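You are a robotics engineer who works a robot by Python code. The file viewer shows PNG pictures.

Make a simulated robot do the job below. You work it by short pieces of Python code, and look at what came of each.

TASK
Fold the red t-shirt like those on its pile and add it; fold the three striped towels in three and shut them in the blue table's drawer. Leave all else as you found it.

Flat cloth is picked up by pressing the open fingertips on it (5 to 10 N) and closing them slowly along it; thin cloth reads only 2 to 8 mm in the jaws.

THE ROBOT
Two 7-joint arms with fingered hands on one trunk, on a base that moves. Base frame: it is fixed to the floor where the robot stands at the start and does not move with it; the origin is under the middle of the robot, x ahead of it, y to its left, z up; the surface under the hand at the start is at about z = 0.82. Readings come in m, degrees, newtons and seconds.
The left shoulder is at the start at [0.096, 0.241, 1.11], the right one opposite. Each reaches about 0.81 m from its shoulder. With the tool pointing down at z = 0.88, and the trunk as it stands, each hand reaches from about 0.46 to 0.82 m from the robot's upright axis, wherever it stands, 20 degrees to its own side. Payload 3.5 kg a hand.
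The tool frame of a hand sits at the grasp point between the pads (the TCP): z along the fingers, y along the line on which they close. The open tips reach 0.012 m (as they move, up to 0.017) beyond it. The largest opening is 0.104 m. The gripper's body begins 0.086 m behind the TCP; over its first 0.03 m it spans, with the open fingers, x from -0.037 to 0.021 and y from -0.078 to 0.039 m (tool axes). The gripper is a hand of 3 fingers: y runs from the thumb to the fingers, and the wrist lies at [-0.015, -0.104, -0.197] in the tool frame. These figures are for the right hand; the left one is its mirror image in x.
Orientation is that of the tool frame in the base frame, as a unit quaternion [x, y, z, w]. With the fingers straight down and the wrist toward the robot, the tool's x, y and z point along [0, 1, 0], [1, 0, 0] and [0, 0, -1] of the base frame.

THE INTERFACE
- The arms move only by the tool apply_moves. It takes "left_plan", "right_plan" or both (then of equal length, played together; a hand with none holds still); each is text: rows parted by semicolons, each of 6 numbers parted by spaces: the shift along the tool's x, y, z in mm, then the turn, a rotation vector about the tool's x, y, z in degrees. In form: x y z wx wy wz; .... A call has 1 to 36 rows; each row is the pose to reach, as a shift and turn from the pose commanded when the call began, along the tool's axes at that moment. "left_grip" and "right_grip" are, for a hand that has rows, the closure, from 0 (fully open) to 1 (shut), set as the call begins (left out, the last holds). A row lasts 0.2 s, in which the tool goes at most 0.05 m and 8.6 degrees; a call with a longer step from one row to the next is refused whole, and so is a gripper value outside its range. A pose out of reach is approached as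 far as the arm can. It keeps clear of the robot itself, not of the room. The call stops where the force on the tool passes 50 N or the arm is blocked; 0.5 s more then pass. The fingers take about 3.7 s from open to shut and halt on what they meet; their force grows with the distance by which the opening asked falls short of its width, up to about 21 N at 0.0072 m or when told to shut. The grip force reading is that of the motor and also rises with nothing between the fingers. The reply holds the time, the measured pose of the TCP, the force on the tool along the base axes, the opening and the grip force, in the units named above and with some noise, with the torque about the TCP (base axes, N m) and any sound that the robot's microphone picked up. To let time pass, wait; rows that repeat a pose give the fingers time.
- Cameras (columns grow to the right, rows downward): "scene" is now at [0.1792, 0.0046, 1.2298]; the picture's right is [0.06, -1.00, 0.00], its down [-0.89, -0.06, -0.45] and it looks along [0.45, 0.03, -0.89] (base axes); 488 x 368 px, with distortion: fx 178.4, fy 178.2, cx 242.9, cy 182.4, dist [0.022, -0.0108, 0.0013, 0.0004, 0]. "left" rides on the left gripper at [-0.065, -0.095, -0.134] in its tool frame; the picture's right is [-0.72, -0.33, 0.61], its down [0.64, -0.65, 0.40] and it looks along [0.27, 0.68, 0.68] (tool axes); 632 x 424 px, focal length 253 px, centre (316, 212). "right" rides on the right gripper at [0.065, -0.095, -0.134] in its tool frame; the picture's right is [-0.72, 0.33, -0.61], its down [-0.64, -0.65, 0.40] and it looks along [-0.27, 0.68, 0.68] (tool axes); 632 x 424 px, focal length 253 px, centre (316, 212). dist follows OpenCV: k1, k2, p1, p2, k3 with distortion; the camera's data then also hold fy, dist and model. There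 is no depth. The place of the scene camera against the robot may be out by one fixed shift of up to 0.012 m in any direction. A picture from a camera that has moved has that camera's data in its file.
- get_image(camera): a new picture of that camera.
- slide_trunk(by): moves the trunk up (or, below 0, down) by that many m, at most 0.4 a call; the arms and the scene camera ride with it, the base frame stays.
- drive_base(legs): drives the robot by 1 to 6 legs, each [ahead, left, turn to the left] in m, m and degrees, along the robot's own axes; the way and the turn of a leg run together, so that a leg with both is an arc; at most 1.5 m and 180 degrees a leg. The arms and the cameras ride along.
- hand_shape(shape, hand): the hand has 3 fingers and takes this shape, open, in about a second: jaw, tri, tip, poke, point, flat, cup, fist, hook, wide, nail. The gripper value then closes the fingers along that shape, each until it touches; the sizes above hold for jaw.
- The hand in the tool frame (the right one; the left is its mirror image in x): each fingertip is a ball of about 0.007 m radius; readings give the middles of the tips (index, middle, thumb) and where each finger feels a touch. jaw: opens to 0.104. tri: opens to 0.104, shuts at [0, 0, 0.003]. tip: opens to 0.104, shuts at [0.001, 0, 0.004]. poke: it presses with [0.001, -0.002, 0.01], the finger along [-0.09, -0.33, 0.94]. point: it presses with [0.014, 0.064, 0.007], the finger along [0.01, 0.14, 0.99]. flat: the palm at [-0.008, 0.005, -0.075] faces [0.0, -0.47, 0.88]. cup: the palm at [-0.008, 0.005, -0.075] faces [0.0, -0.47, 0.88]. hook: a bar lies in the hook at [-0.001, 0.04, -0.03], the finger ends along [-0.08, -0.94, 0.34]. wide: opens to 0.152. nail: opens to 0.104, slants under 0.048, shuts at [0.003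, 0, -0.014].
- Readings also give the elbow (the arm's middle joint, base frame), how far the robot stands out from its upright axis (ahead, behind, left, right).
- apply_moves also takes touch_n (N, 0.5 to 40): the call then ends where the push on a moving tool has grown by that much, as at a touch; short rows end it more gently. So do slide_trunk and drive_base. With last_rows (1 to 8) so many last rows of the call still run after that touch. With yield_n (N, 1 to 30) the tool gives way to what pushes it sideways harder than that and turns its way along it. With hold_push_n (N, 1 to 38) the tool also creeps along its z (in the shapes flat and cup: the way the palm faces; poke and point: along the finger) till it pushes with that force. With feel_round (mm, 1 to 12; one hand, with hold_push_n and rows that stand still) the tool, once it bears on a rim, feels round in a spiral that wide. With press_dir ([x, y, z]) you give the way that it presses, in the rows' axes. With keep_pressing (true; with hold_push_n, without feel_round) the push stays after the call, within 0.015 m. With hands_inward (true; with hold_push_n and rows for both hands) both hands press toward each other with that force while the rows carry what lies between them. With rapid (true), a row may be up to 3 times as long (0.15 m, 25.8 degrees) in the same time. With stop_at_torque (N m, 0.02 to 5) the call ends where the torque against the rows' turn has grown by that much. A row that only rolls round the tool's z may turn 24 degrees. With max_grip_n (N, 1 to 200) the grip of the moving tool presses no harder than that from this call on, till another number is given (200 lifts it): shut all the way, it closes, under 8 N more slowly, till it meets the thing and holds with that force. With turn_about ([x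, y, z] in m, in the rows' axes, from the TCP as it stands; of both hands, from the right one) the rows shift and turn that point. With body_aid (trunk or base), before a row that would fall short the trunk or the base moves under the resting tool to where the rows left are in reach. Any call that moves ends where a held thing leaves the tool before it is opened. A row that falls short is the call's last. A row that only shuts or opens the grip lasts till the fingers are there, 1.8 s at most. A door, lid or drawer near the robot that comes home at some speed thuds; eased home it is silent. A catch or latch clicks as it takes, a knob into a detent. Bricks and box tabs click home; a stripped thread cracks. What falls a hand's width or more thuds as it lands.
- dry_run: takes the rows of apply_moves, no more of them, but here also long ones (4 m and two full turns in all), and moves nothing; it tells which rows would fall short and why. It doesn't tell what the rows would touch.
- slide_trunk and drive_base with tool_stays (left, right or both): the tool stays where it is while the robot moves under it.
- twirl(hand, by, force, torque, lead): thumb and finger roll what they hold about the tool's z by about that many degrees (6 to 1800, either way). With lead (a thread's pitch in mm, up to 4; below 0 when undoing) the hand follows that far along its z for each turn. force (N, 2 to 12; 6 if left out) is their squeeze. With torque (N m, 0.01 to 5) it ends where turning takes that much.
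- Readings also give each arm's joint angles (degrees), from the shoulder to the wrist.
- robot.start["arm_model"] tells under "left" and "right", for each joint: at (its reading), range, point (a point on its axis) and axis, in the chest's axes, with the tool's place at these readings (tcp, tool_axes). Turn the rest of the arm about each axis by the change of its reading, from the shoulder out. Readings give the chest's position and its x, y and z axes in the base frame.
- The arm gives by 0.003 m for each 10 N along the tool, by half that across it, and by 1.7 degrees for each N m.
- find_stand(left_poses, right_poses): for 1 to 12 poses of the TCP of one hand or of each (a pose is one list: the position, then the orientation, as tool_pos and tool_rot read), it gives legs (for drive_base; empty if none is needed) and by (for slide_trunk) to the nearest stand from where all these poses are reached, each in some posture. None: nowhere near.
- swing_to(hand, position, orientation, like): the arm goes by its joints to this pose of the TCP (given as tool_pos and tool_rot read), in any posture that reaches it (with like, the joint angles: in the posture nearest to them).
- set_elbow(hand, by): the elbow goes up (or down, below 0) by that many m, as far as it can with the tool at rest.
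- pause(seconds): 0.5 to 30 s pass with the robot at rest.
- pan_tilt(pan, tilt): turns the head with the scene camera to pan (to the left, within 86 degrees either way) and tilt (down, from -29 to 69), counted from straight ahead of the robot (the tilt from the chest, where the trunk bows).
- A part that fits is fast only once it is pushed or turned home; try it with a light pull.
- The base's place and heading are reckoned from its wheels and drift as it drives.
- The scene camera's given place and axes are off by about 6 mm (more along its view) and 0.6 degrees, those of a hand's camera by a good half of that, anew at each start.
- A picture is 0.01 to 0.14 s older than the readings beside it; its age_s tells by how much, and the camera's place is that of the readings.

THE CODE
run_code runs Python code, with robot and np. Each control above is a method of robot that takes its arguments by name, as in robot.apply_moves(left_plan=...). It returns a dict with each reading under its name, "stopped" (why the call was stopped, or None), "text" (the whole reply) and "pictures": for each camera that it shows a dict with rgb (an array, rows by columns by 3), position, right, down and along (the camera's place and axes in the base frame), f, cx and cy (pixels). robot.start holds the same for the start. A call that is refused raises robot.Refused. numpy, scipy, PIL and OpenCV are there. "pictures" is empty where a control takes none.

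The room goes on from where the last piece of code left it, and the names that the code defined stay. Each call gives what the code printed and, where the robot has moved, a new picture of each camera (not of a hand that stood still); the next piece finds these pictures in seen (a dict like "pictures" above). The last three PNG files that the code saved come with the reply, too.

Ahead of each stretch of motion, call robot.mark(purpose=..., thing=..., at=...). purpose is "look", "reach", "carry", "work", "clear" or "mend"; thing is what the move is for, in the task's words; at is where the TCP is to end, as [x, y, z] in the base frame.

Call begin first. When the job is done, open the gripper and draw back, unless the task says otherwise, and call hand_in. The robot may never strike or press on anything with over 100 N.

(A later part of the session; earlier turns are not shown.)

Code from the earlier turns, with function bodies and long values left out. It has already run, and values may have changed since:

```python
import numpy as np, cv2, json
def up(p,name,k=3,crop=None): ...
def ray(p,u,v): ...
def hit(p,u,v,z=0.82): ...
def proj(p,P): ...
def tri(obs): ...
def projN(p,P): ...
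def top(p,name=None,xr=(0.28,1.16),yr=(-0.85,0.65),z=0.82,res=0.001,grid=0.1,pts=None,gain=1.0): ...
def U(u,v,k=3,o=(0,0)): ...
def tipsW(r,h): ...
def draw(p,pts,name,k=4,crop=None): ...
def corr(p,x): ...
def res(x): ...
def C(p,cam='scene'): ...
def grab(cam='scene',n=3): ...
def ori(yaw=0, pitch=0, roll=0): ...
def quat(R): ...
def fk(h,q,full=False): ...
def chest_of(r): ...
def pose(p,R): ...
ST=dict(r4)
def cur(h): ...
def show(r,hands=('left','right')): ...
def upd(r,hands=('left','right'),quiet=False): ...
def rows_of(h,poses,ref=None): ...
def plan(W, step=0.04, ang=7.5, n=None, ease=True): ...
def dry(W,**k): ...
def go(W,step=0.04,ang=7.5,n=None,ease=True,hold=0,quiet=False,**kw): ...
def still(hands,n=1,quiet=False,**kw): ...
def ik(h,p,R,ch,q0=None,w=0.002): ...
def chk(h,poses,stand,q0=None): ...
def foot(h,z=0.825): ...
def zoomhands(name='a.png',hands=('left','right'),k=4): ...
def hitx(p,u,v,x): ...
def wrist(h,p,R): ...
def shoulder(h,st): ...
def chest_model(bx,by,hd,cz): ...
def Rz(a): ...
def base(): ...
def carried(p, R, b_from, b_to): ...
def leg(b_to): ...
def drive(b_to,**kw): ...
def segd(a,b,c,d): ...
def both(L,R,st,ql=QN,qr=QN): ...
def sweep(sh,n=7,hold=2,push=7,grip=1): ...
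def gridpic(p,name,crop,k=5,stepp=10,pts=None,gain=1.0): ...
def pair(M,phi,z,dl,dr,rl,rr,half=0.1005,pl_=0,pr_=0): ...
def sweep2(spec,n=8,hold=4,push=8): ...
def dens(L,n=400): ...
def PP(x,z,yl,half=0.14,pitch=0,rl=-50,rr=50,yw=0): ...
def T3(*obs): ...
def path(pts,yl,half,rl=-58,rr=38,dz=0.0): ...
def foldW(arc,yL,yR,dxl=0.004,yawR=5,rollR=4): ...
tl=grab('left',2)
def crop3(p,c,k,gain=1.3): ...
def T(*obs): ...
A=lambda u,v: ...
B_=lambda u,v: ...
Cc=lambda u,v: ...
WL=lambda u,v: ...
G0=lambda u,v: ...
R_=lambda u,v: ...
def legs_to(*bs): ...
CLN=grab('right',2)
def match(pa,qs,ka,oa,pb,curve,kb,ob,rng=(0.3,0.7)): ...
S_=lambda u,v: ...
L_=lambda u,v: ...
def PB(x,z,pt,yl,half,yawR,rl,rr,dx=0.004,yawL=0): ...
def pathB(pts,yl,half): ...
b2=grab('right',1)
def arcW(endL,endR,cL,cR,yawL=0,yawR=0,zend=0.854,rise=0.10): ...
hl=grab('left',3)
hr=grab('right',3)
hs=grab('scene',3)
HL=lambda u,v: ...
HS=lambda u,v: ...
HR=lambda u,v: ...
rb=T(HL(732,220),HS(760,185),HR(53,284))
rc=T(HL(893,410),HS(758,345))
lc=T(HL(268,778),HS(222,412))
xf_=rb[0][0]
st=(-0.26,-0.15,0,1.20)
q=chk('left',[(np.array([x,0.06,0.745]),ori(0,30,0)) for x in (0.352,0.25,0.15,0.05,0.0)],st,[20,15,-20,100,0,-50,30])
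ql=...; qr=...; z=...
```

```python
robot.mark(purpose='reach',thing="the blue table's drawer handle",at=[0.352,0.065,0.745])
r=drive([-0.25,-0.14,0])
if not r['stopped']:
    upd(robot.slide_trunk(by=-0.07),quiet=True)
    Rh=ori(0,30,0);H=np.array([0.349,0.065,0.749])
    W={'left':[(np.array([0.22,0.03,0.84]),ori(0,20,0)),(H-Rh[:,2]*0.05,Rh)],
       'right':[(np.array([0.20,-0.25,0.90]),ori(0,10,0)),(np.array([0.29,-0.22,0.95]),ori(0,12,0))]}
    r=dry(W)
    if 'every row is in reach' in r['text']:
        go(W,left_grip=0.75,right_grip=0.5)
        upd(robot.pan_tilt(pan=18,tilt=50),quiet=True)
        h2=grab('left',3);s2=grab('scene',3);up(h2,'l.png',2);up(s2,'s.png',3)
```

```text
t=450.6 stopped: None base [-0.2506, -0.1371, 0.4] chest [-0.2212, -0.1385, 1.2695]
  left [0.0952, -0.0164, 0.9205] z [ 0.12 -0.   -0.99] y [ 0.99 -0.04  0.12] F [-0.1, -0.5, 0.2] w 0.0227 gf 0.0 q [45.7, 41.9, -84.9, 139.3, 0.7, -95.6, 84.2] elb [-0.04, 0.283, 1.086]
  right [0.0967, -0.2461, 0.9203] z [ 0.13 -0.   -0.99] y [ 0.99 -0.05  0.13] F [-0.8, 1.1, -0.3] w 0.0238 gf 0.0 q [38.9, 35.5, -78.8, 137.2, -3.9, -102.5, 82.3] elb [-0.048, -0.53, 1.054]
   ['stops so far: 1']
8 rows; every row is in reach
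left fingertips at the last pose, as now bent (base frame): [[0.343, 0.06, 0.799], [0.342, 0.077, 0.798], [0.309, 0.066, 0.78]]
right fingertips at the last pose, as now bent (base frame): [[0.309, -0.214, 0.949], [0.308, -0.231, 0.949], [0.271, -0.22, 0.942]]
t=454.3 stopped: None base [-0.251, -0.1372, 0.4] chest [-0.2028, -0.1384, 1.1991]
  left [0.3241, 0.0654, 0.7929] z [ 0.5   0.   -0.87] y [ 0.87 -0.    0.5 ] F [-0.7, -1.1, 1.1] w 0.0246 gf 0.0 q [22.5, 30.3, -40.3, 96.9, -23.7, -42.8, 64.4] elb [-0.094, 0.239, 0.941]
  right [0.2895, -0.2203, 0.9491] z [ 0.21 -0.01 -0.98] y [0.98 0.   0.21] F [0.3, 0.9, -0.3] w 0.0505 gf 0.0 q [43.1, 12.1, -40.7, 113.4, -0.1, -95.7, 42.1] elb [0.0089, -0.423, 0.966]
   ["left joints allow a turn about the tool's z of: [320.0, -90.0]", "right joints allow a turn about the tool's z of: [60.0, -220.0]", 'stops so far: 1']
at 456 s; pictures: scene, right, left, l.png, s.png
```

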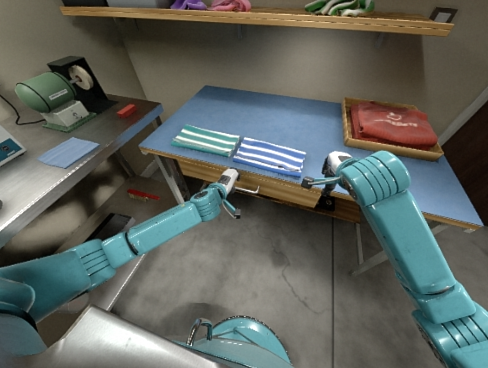

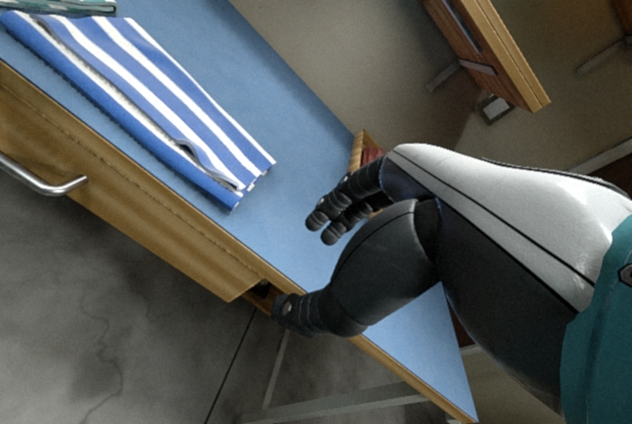

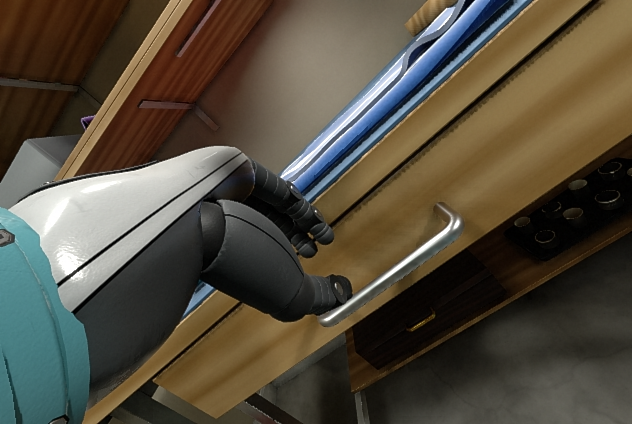

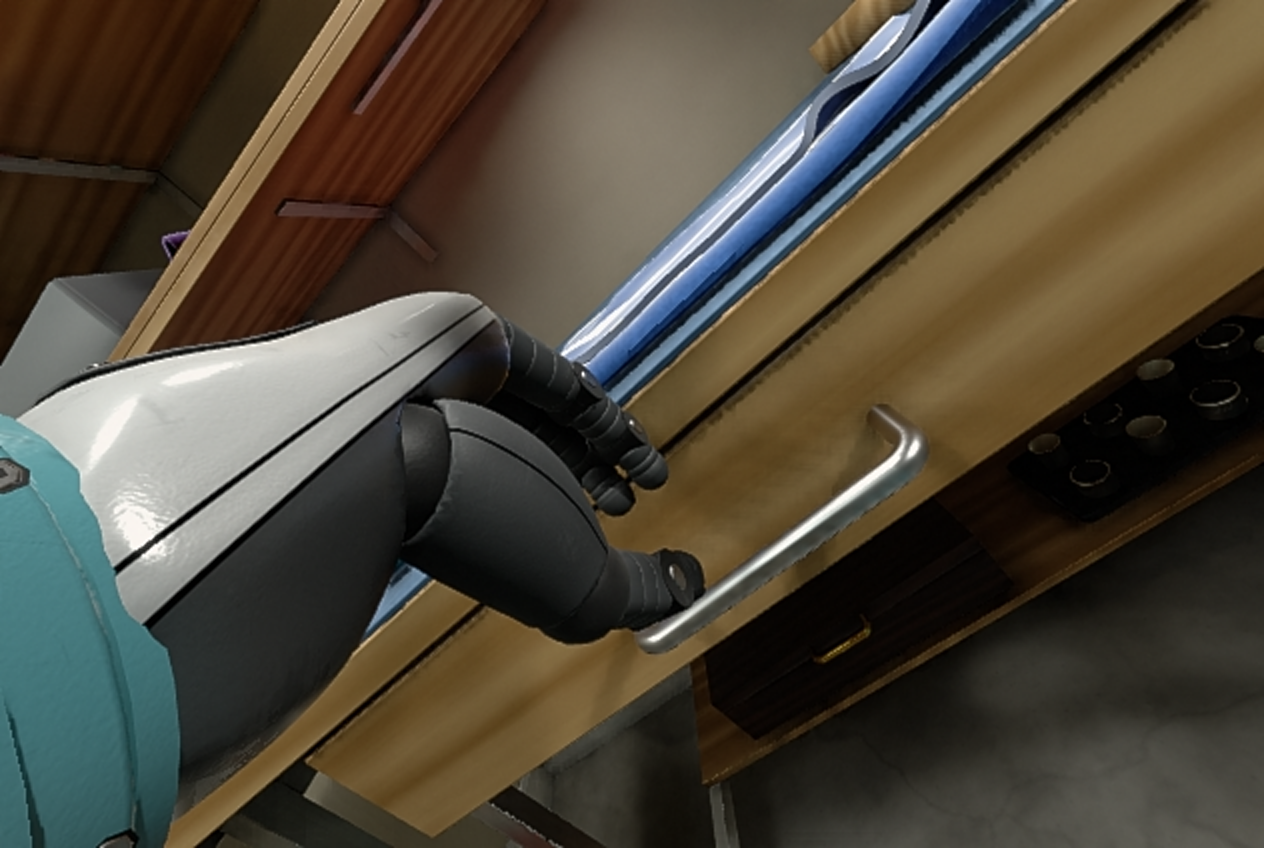

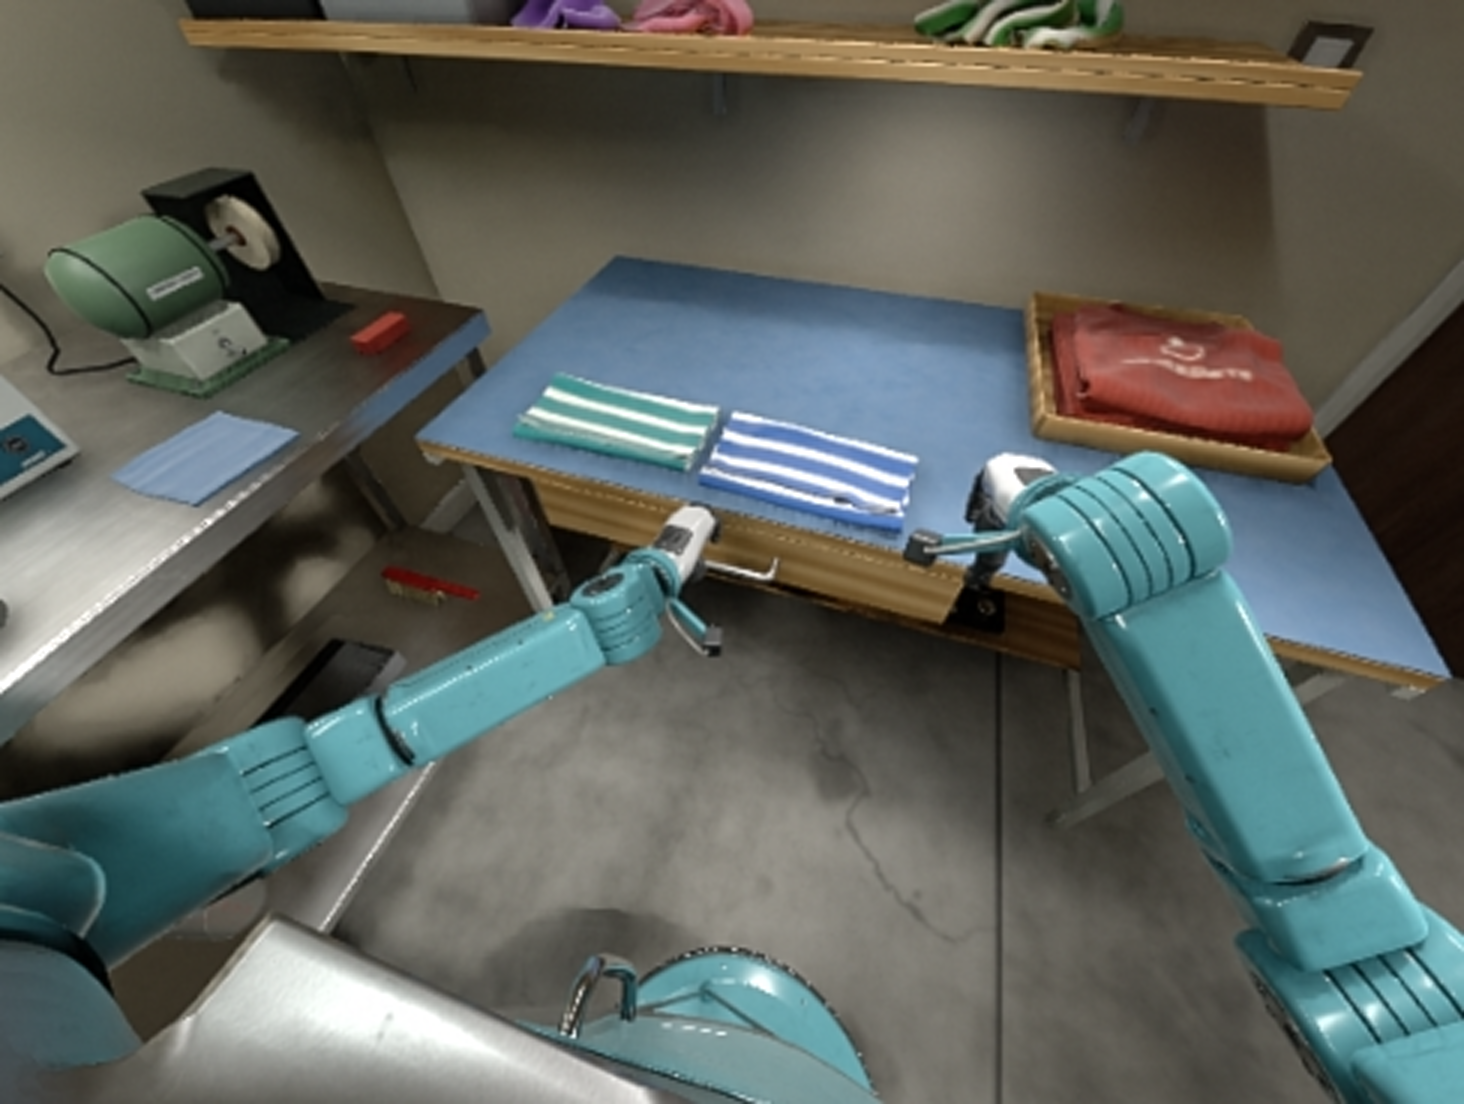

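```python
h3=grab('right',3)
gridpic(h3,'a.png',crop=(0,140,110,215),k=9,gain=1.5);gridpic(h2,'b.png',crop=(300,180,480,340),k=6,gain=1.5)
H2=lambda u,v:(h2,u,v,2,(0,0));H3=lambda u,v:(h3,u,v,1,(0,0));S2=lambda u,v:(s2,u,v,3,(0,0))
print('post base',T(H2(878,412),H3(84,180),S2(777,560)),T(H2(878,412),H3(84,180)))
print('bend',T(H2(912,455),H3(52,190),S2(770,577)),T(H2(912,455),H3(52,190)))
print('front corner',T(H3(228,302),S2(944,624)))
```

```text
post base (array([ 0.382, -0.019,  0.741]), np.float64(0.3)) (array([ 0.382, -0.019,  0.741]), np.float64(0.1))
bend (array([ 0.351, -0.015,  0.739]), np.float64(2.0)) (array([ 0.351, -0.014,  0.738]), np.float64(2.6))
front corner (array([ 0.393, -0.262,  0.676]), np.float64(1.6))
at 456 s; pictures: a.png, b.png
```

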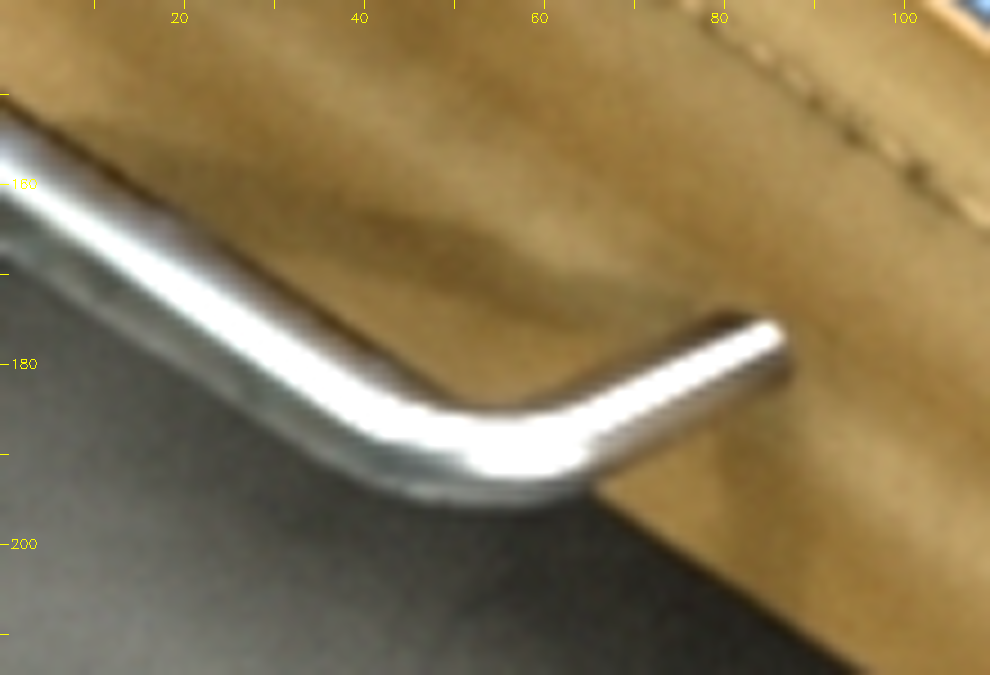

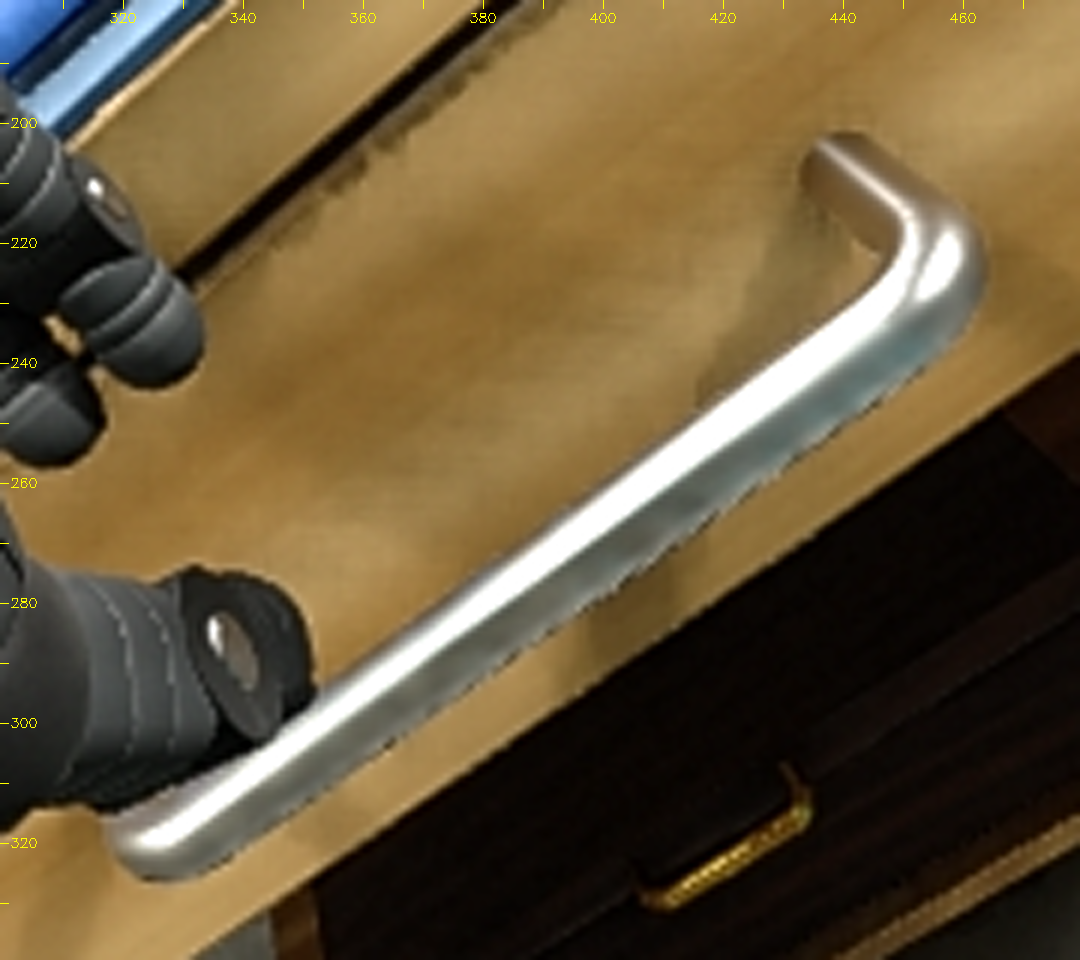

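```python
a=hit(h2,*U(600,550,6,(300,180)),0.741);a2=hit(h2,*U(330,745,6,(300,180)),0.741);b=hit(h3,*U(200,298,9,(0,140)),0.741);print(a,a2,b)
xb=(a[0]+a2[0]+b[0])/3
Rh=ori(0,30,0);H=np.array([xb,0.062,0.741]);G=H+Rh[:,2]*0.005
if abs(xb-0.348)<0.008:
    W={'left':[(H-Rh[:,2]*0.025,Rh),(G,Rh)]}
    r=go(W,step=0.012,touch_n=5)
    if not r['stopped']:
        still(['left'],1,left_grip=1);print(ST['left_fingertips'],ST.get('left_touch'))
    zoomhands('z.png',('left',))
```

```text
[0.3416 0.0367 0.741 ] [0.3413 0.082  0.741 ] [0.3484 0.015  0.741 ]
t=458.4 stopped: None base [-0.251, -0.1372, 0.4] chest [-0.2028, -0.1384, 1.1992]
  left [0.3471, 0.0629, 0.7368] z [ 0.51  0.   -0.86] y [ 0.86 -0.    0.51] F [-0.6, -1.1, 1.0] w 0.0246 gf 0.1 q [23.6, 22.1, -38.0, 79.2, -34.9, -31.1, 70.6] elb [-0.084, 0.199, 0.928]
   ["left joints allow a turn about the tool's z of: [320.0, -170.0]", 'stops so far: 1']
t=459.9 stopped: None base [-0.2509, -0.1372, 0.4] chest [-0.2027, -0.1379, 1.1992]
  left [0.3481, 0.0646, 0.7373] z [ 0.51  0.01 -0.86] y [0.86 0.   0.51] F [3.2, 0.8, 2.8] w 0.0054 gf 20.7 q [23.6, 22.0, -37.8, 79.1, -35.0, -31.2, 70.6] elb [-0.083, 0.199, 0.928]
   ['left_mean force: [0.71, -0.83, 1.6]', 'left_touch: [[-0.013, 0.0044, 0.0045], [0.0118, 0.004, 0.0041], [-0.0015, -0.0071, 0.0023]]', 'right_mean force: [0.1, 0.67, -0.14]', "left joints allow a turn about the tool's z of: [320.0, -170.0]", 'stops so far: 1']
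[[-0.0134, 0.0085, 0.004], [0.0118, 0.0104, 0.0032], [-0.0021, -0.0111, 0.0033]] [[-0.013, 0.0044, 0.0045], [0.0118, 0.004, 0.0041], [-0.0015, -0.0071, 0.0023]]
at 460 s; pictures: scene, left, z.png
```

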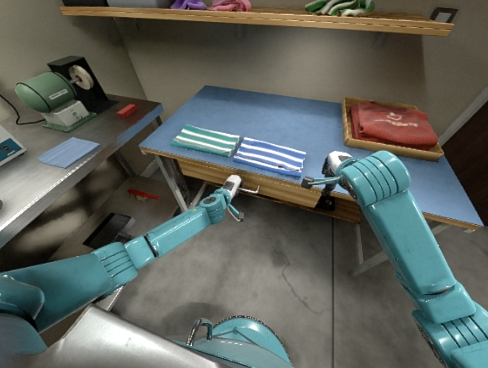

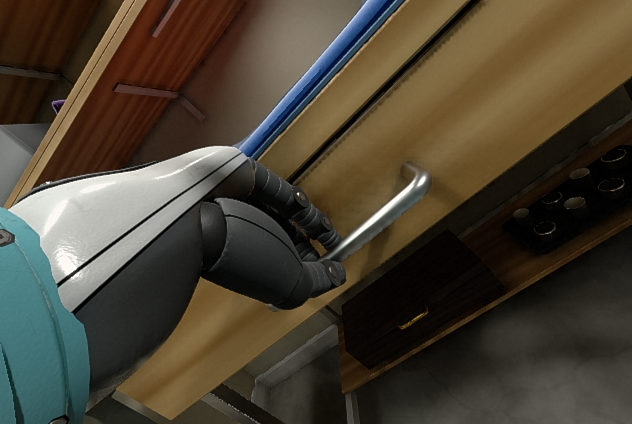

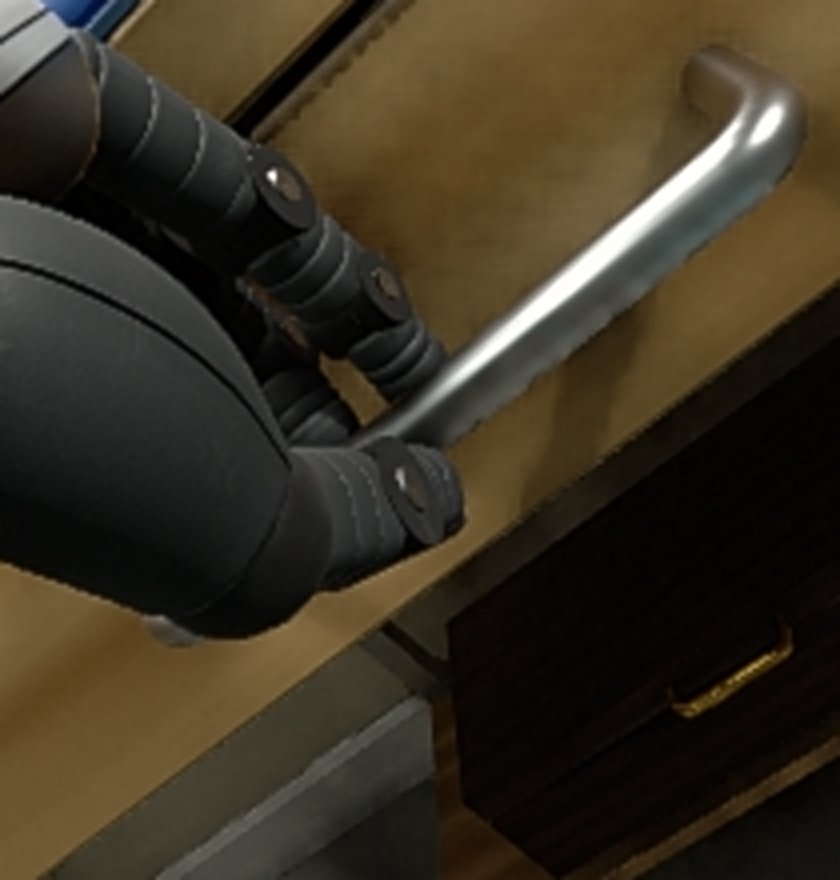

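```python
p,R=cur('left');DR0=p.copy()
robot.mark(purpose='work',thing="the blue table's drawer (open)",at=list(p+[-0.24,0,0]))
xs=np.cumsum([0.003,0.005,0.008,0.012,0.016,0.02]+[0.022]*7+[0.014,0.008])
rows=rows_of('left',[(p+[-d,0,0],R) for d in xs])
print(xs[-1],robot.dry_run(left_plan=rows)['text'])
r=upd(robot.apply_moves(left_plan=rows,yield_n=6),['left']);print(ST['left_fingertips'])
s2=grab('scene',3);up(s2,'s.png',3)
```

```text
0.23999999999999996 every row is in reach
left fingertips at the last pose, as now bent (base frame): [[0.117, 0.05, 0.738], [0.118, 0.075, 0.738], [0.1, 0.061, 0.728]]
t=461.4 stopped: stopped in row 5 (left hand): the held thing left the tool; the commanded pose is now the measured one base [-0.251, -0.1372, 0.4] chest [-0.203, -0.1383, 1.1991]
  left [0.3232, 0.062, 0.7371] z [ 0.5   0.   -0.86] y [ 0.86 -0.    0.5 ] F [-0.4, -0.8, 1.0] w 0.0022 gf 17.1 q [19.2, 23.4, -37.0, 84.8, -35.7, -33.0, 70.1] elb [-0.105, 0.206, 0.923]
   ["left joints allow a turn about the tool's z of: [320.0, -70.0]", 'stops so far: 1', 'stopped in row 5 (left hand): the held thing left the tool; the commanded pose is now the measured one']
[[-0.0057, 0.0076, 0.0031], [0.0106, 0.0053, 0.0023], [-0.0016, -0.0001, 0.0002]]
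at 461 s; pictures: scene, left, s.png
```

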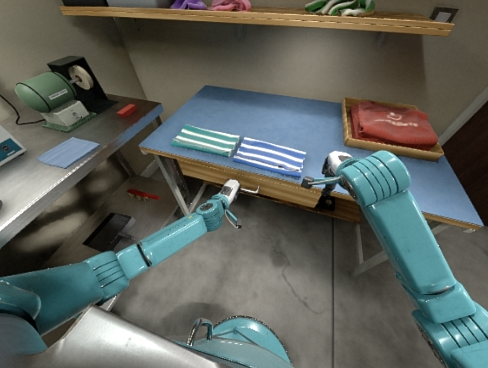

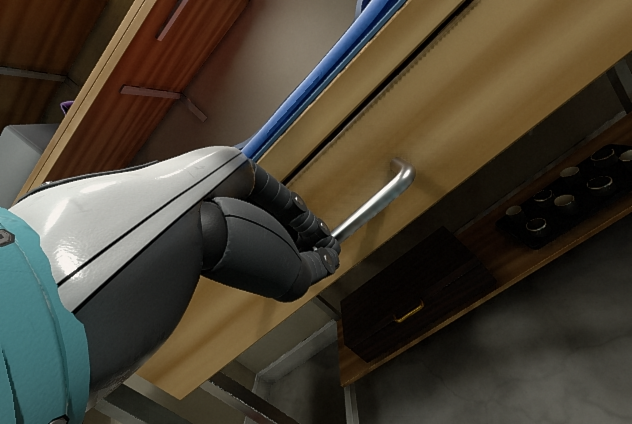

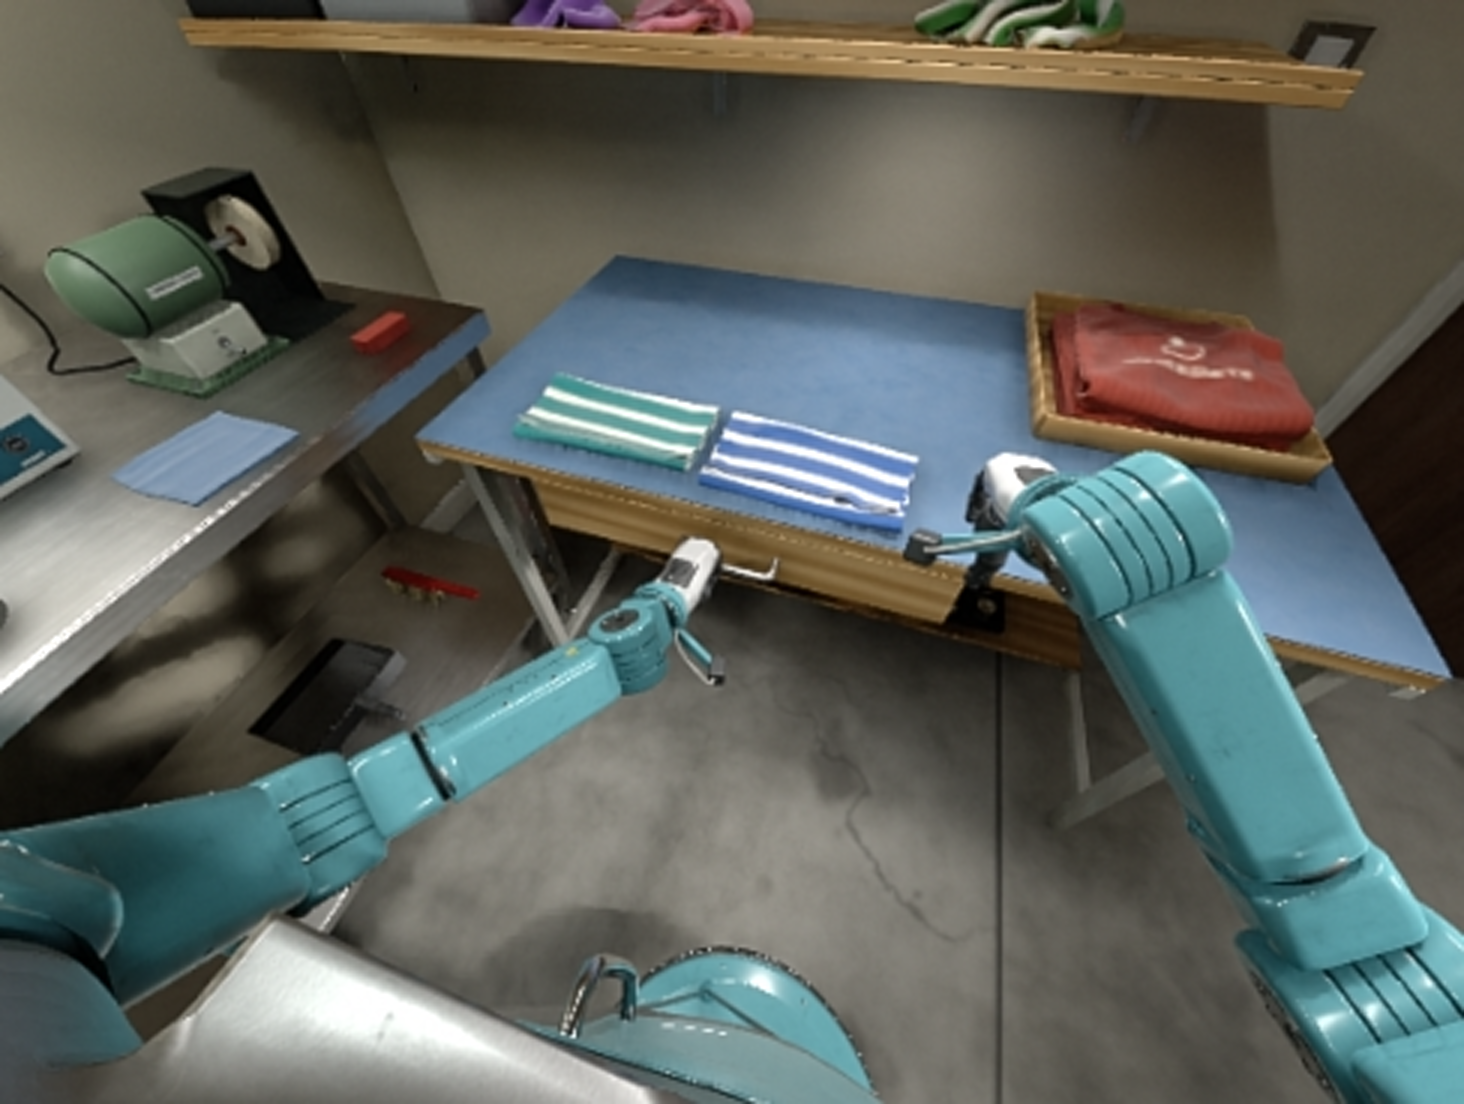

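```python
Rh=ori(0,12,0);G=np.array([0.349,0.055,0.719])
robot.mark(purpose='mend',thing="the blue table's drawer handle (grip deeper)",at=list(G))
go({'left':[(np.array([0.322,0.06,0.76]),ori(0,22,0)),(np.array([0.343,0.055,0.764]),Rh)]},step=0.014,ang=5,left_grip=0.78,hold=1)
print(np.round(tipsW(ST,'left'),3))
r=go({'left':[(G,Rh)]},step=0.012,touch_n=5)
print(np.round(tipsW(ST,'left'),3));zoomhands('z.png',('left',))
```

```text
t=463.1 stopped: None base [-0.2511, -0.1372, 0.4] chest [-0.2053, -0.1383, 1.1993]
  left [0.3384, 0.0558, 0.7662] z [ 0.23  0.01 -0.97] y [0.97 0.01 0.23] F [-18.8, 0.8, 5.4] w 0.0238 gf 0.0 q [34.6, 27.0, -44.8, 86.8, 1.1, -52.2, 50.0] elb [-0.04, 0.221, 0.958]
   ['left_touch: [-, [0.0106, 0.0502, -0.0284], -]', "left joints allow a turn about the tool's z of: [40.0, -110.0]", 'stops so far: 1']
[[0.359 0.05  0.767]
 [0.35  0.067 0.767]
 [0.32  0.055 0.758]]
t=464.0 stopped: stopped in row 2 (left hand): the force on the tool changed by as much as was asked; the commanded pose now lies on the row's line, as far along as the tool got base [-0.2509, -0.1372, 0.4] chest [-0.2044, -0.1384, 1.1992]
  left [0.3345, 0.0553, 0.7624] z [ 0.24  0.   -0.97] y [0.97 0.01 0.24] F [-15.2, 0.2, 0.5] w 0.0265 gf 0.0 q [33.1, 26.9, -44.3, 87.6, -1.0, -51.7, 51.3] elb [-0.046, 0.221, 0.954]
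   ['left_touch: [-, [0.0113, 0.0558, -0.0295], -]', "left joints allow a turn about the tool's z of: [50.0, -110.0]", 'stops so far: 1', "stopped in row 2 (left hand): the force on the tool changed by as much as was asked; the commanded pose now lies on the row's line, as far along as the tool got"]
[[0.355 0.05  0.763]
 [0.355 0.066 0.764]
 [0.316 0.054 0.754]]
at 464 s; pictures: scene, left, z.png
```

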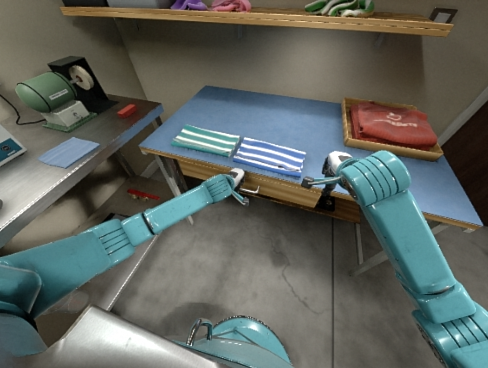

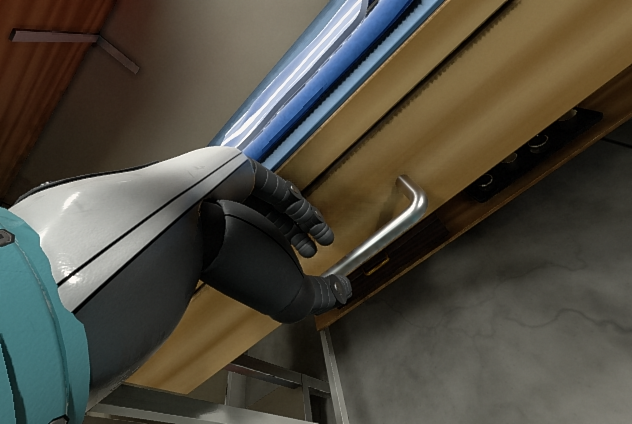

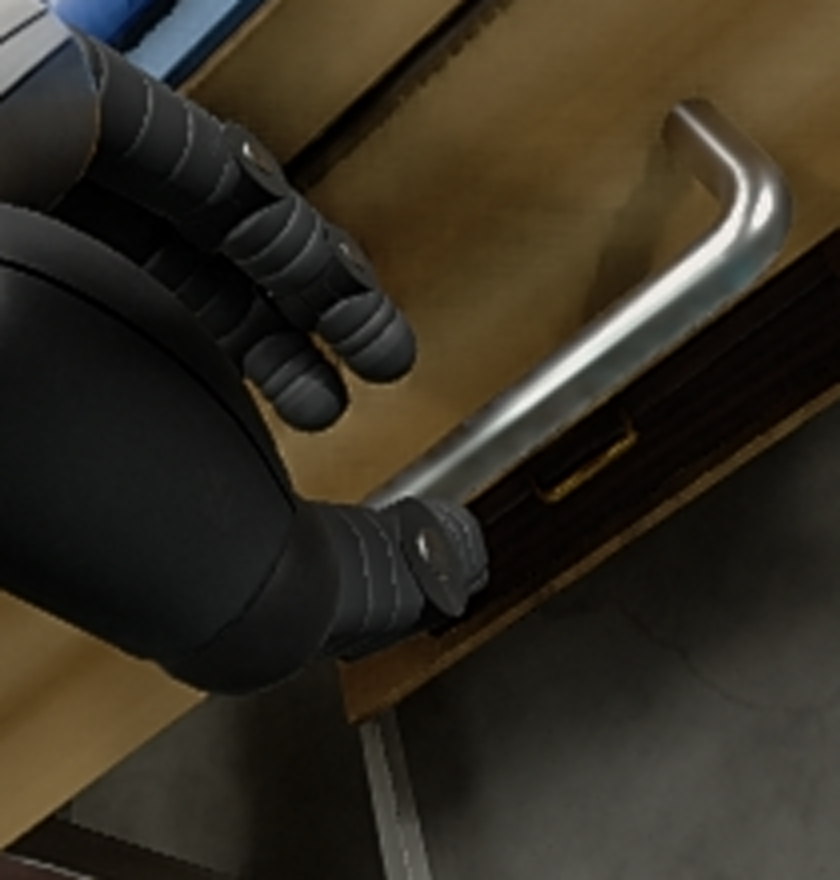

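```python
p,R=cur('left');BAR=np.array([0.3485,0.055,0.7355]);Rh=ori(0,42,0)
go({'left':[(p+[-0.014,0,0.002],ori(0,20,0)),(BAR-Rh[:,2]*0.03,Rh)]},step=0.012,ang=6,left_grip=0.74,hold=1)
print(np.round(tipsW(ST,'left'),3))
W={'left':[(BAR-Rh[:,2]*0.004,Rh),(np.array([0.3485,0.055,0.713]),Rh)]}
r=go(W,step=0.008,touch_n=5)
print(np.round(tipsW(ST,'left'),3));zoomhands('z.png',('left',))
```

```text
t=465.7 stopped: None base [-0.251, -0.1372, 0.4] chest [-0.2032, -0.1384, 1.1998]
  left [0.3326, 0.0548, 0.7593] z [ 0.66 -0.   -0.75] y [ 0.75 -0.    0.66] F [0.2, -1.2, 1.7] w 0.0289 gf 0.0 q [14.2, 16.7, -28.5, 82.4, -64.7, -24.0, 87.1] elb [-0.126, 0.176, 0.909]
   ["left joints allow a turn about the tool's z of: [310.0, -50.0]", 'stops so far: 1']
[[0.351 0.049 0.77 ]
 [0.35  0.066 0.769]
 [0.319 0.055 0.743]]
t=468.3 stopped: None base [-0.251, -0.1372, 0.4] chest [-0.2031, -0.1384, 1.1997]
  left [0.3489, 0.0556, 0.7129] z [ 0.67  0.   -0.74] y [ 0.74 -0.    0.67] F [-0.4, -1.0, 1.7] w 0.0289 gf 0.1 q [19.9, 13.2, -31.1, 64.6, -91.6, -23.4, 116.2] elb [-0.097, 0.157, 0.912]
   ["left joints allow a turn about the tool's z of: [110.0, -60.0]", 'stops so far: 1']
[[0.367 0.05  0.723]
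 [0.366 0.067 0.723]
 [0.336 0.056 0.697]]
at 468 s; pictures: scene, left, z.png
```

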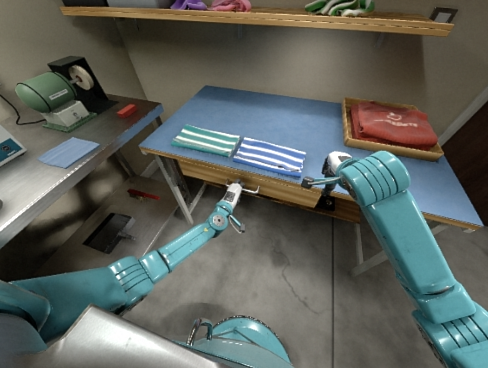

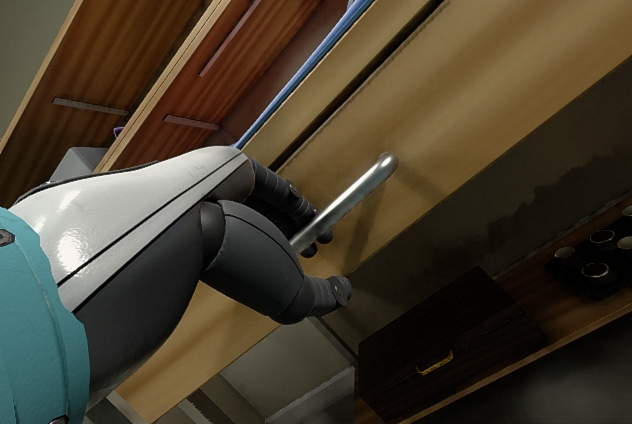

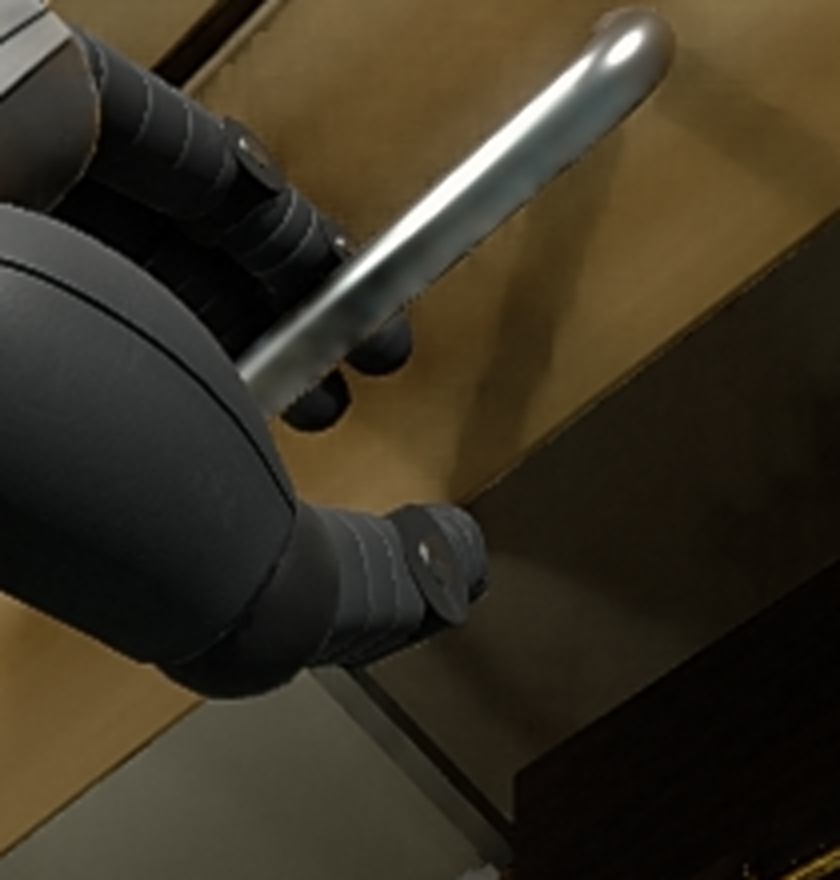

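```python
p,R=cur('left')
go({'left':[(p+[0.005,0,-0.001],R)]},n=4,hold=3,left_grip=1);print(ST['left_fingertips'],ST.get('left_touch'))
p,R=cur('left');DR0=p.copy()
robot.mark(purpose='work',thing="the blue table's drawer (open)",at=list(p+[-0.24,0,0]))
xs=np.cumsum([0.003,0.004,0.005,0.006,0.008,0.012,0.016,0.02]+[0.022]*7+[0.012,0.006])
rows=rows_of('left',[(p+[-d,0,0],R) for d in xs])
t=robot.dry_run(left_plan=rows)['text'];print(xs[-1],t)
if 'every row is in reach' in t:
    r=upd(robot.apply_moves(left_plan=rows,yield_n=8),['left']);print(ST['left_fingertips'])
s2=grab('scene',3);up(s2,'s.png',3)
```

```text
t=471.6 stopped: None base [-0.251, -0.1372, 0.4] chest [-0.203, -0.1383, 1.1997]
  left [0.3536, 0.0559, 0.7123] z [ 0.67  0.   -0.74] y [ 0.74 -0.    0.67] F [1.6, -1.2, 2.3] w 0.0016 gf 21.2 q [20.9, 13.0, -31.5, 63.2, -92.1, -23.3, 117.2] elb [-0.092, 0.156, 0.913]
   ['left_mean force: [0.3, -1.25, 1.92]', 'left_touch: [[-0.0077, 0.0163, -0.0169], [0.0114, 0.0157, -0.016], -]', 'right_mean force: [-0.43, 0.86, 0.53]', "left joints allow a turn about the tool's z of: [110.0, -60.0]", 'stops so far: 1']
[[-0.0064, 0.0124, 0.0039], [0.0105, 0.0047, 0.004], [0.0012, -0.0043, 0.0023]] [[-0.0077, 0.0163, -0.0169], [0.0114, 0.0157, -0.016], None]
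0.24599999999999997 every row is in reach
left fingertips at the last pose, as now bent (base frame): [[0.119, 0.05, 0.717], [0.113, 0.067, 0.712], [0.106, 0.056, 0.708]]
t=475.4 stopped: None base [-0.251, -0.1372, 0.4] chest [-0.2024, -0.1384, 1.1997]
  left [0.1131, 0.056, 0.7137] z [ 0.67  0.   -0.74] y [ 0.74 -0.    0.67] F [12.5, -0.4, 4.5] w 0.0014 gf 20.6 q [-18.5, 25.5, -33.4, 100.1, -99.1, -39.3, 116.7] elb [-0.286, 0.218, 0.936]
   ['left_touch: [[-0.0091, 0.0171, -0.0158], [0.0128, 0.0171, -0.014], -]', "left joints allow a turn about the tool's z of: [290.0, -60.0]", 'stops so far: 1']
[[-0.0067, 0.0121, 0.0042], [0.0115, 0.0026, 0.003], [-0.0012, 0.0072, -0.002]]
at 475 s; pictures: scene, left, s.png
```

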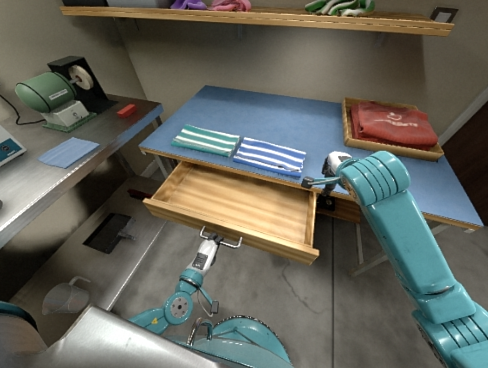

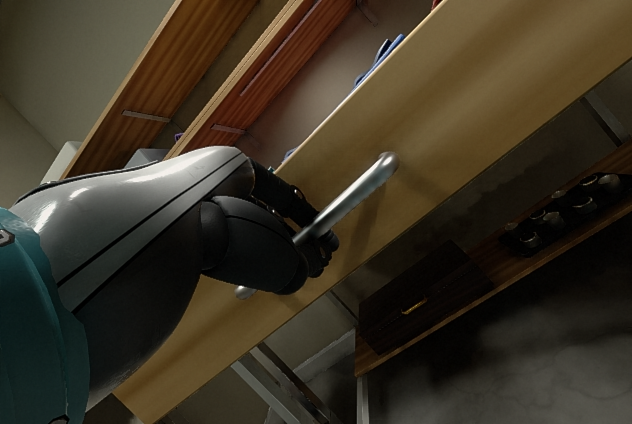

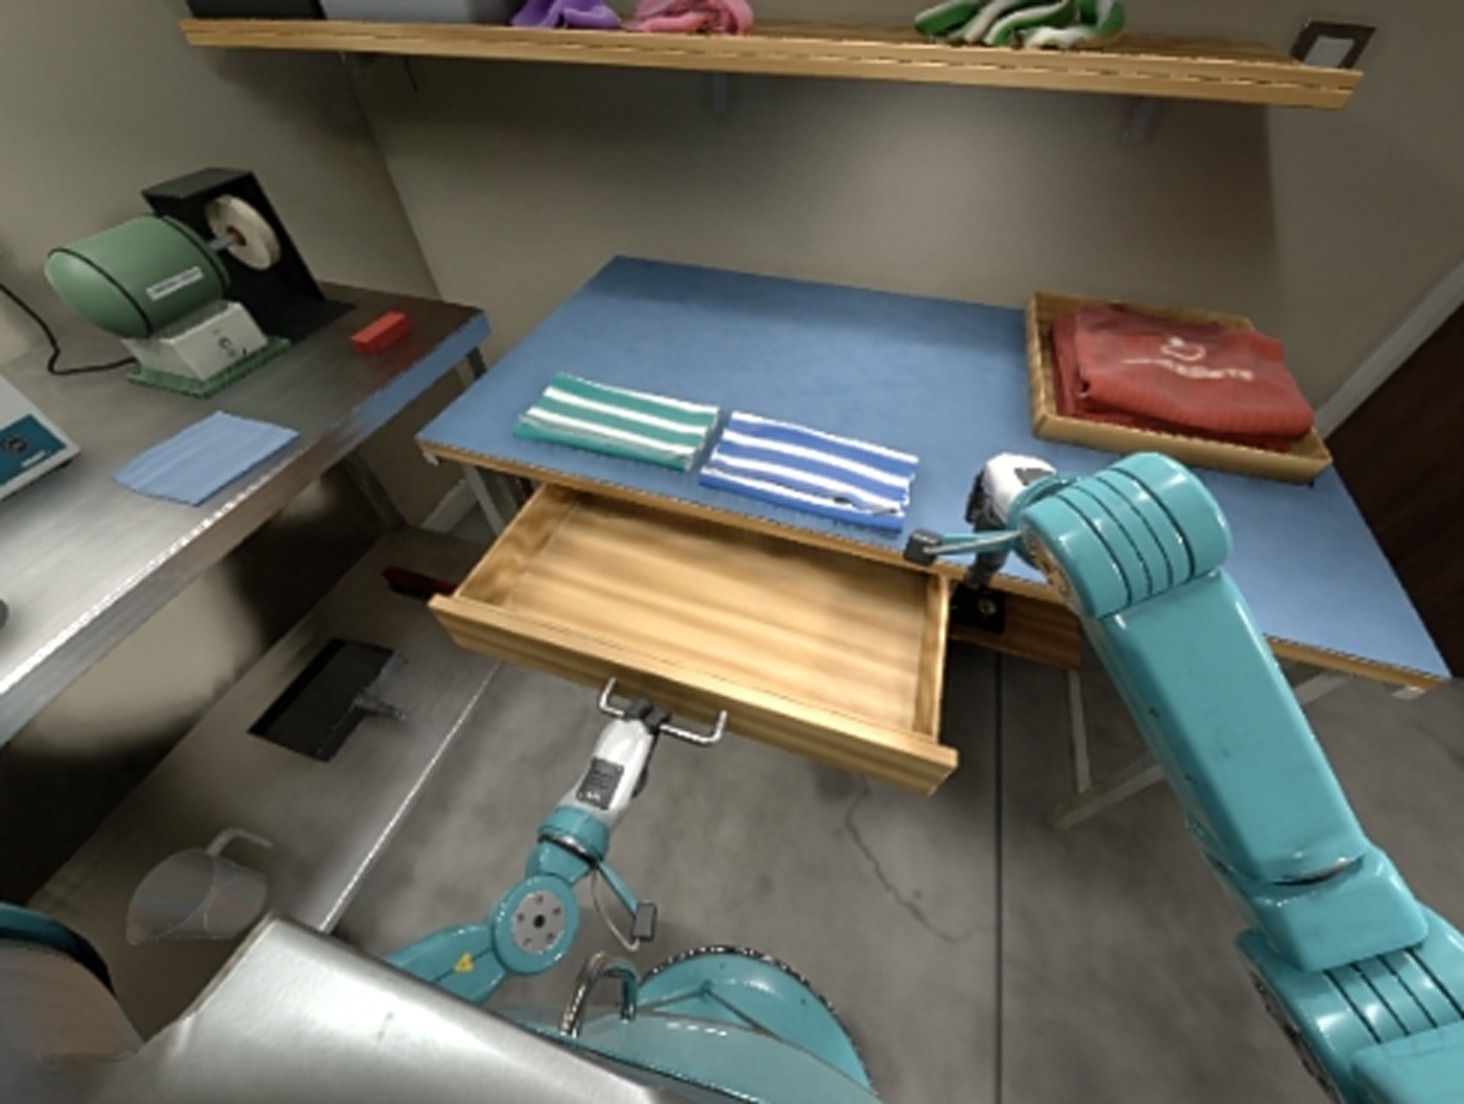

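```python
h3=grab('right',3);up(h3,'r.png',2);gridpic(s2,'s.png',crop=(130,140,340,280),k=6,gain=1.1)
top(s2,'t.png',xr=(0.0,0.65),yr=(-0.35,0.45),res=0.0007,z=0.788,grid=0.05)
```

```text
at 475 s; pictures: r.png, s.png, t.png
```

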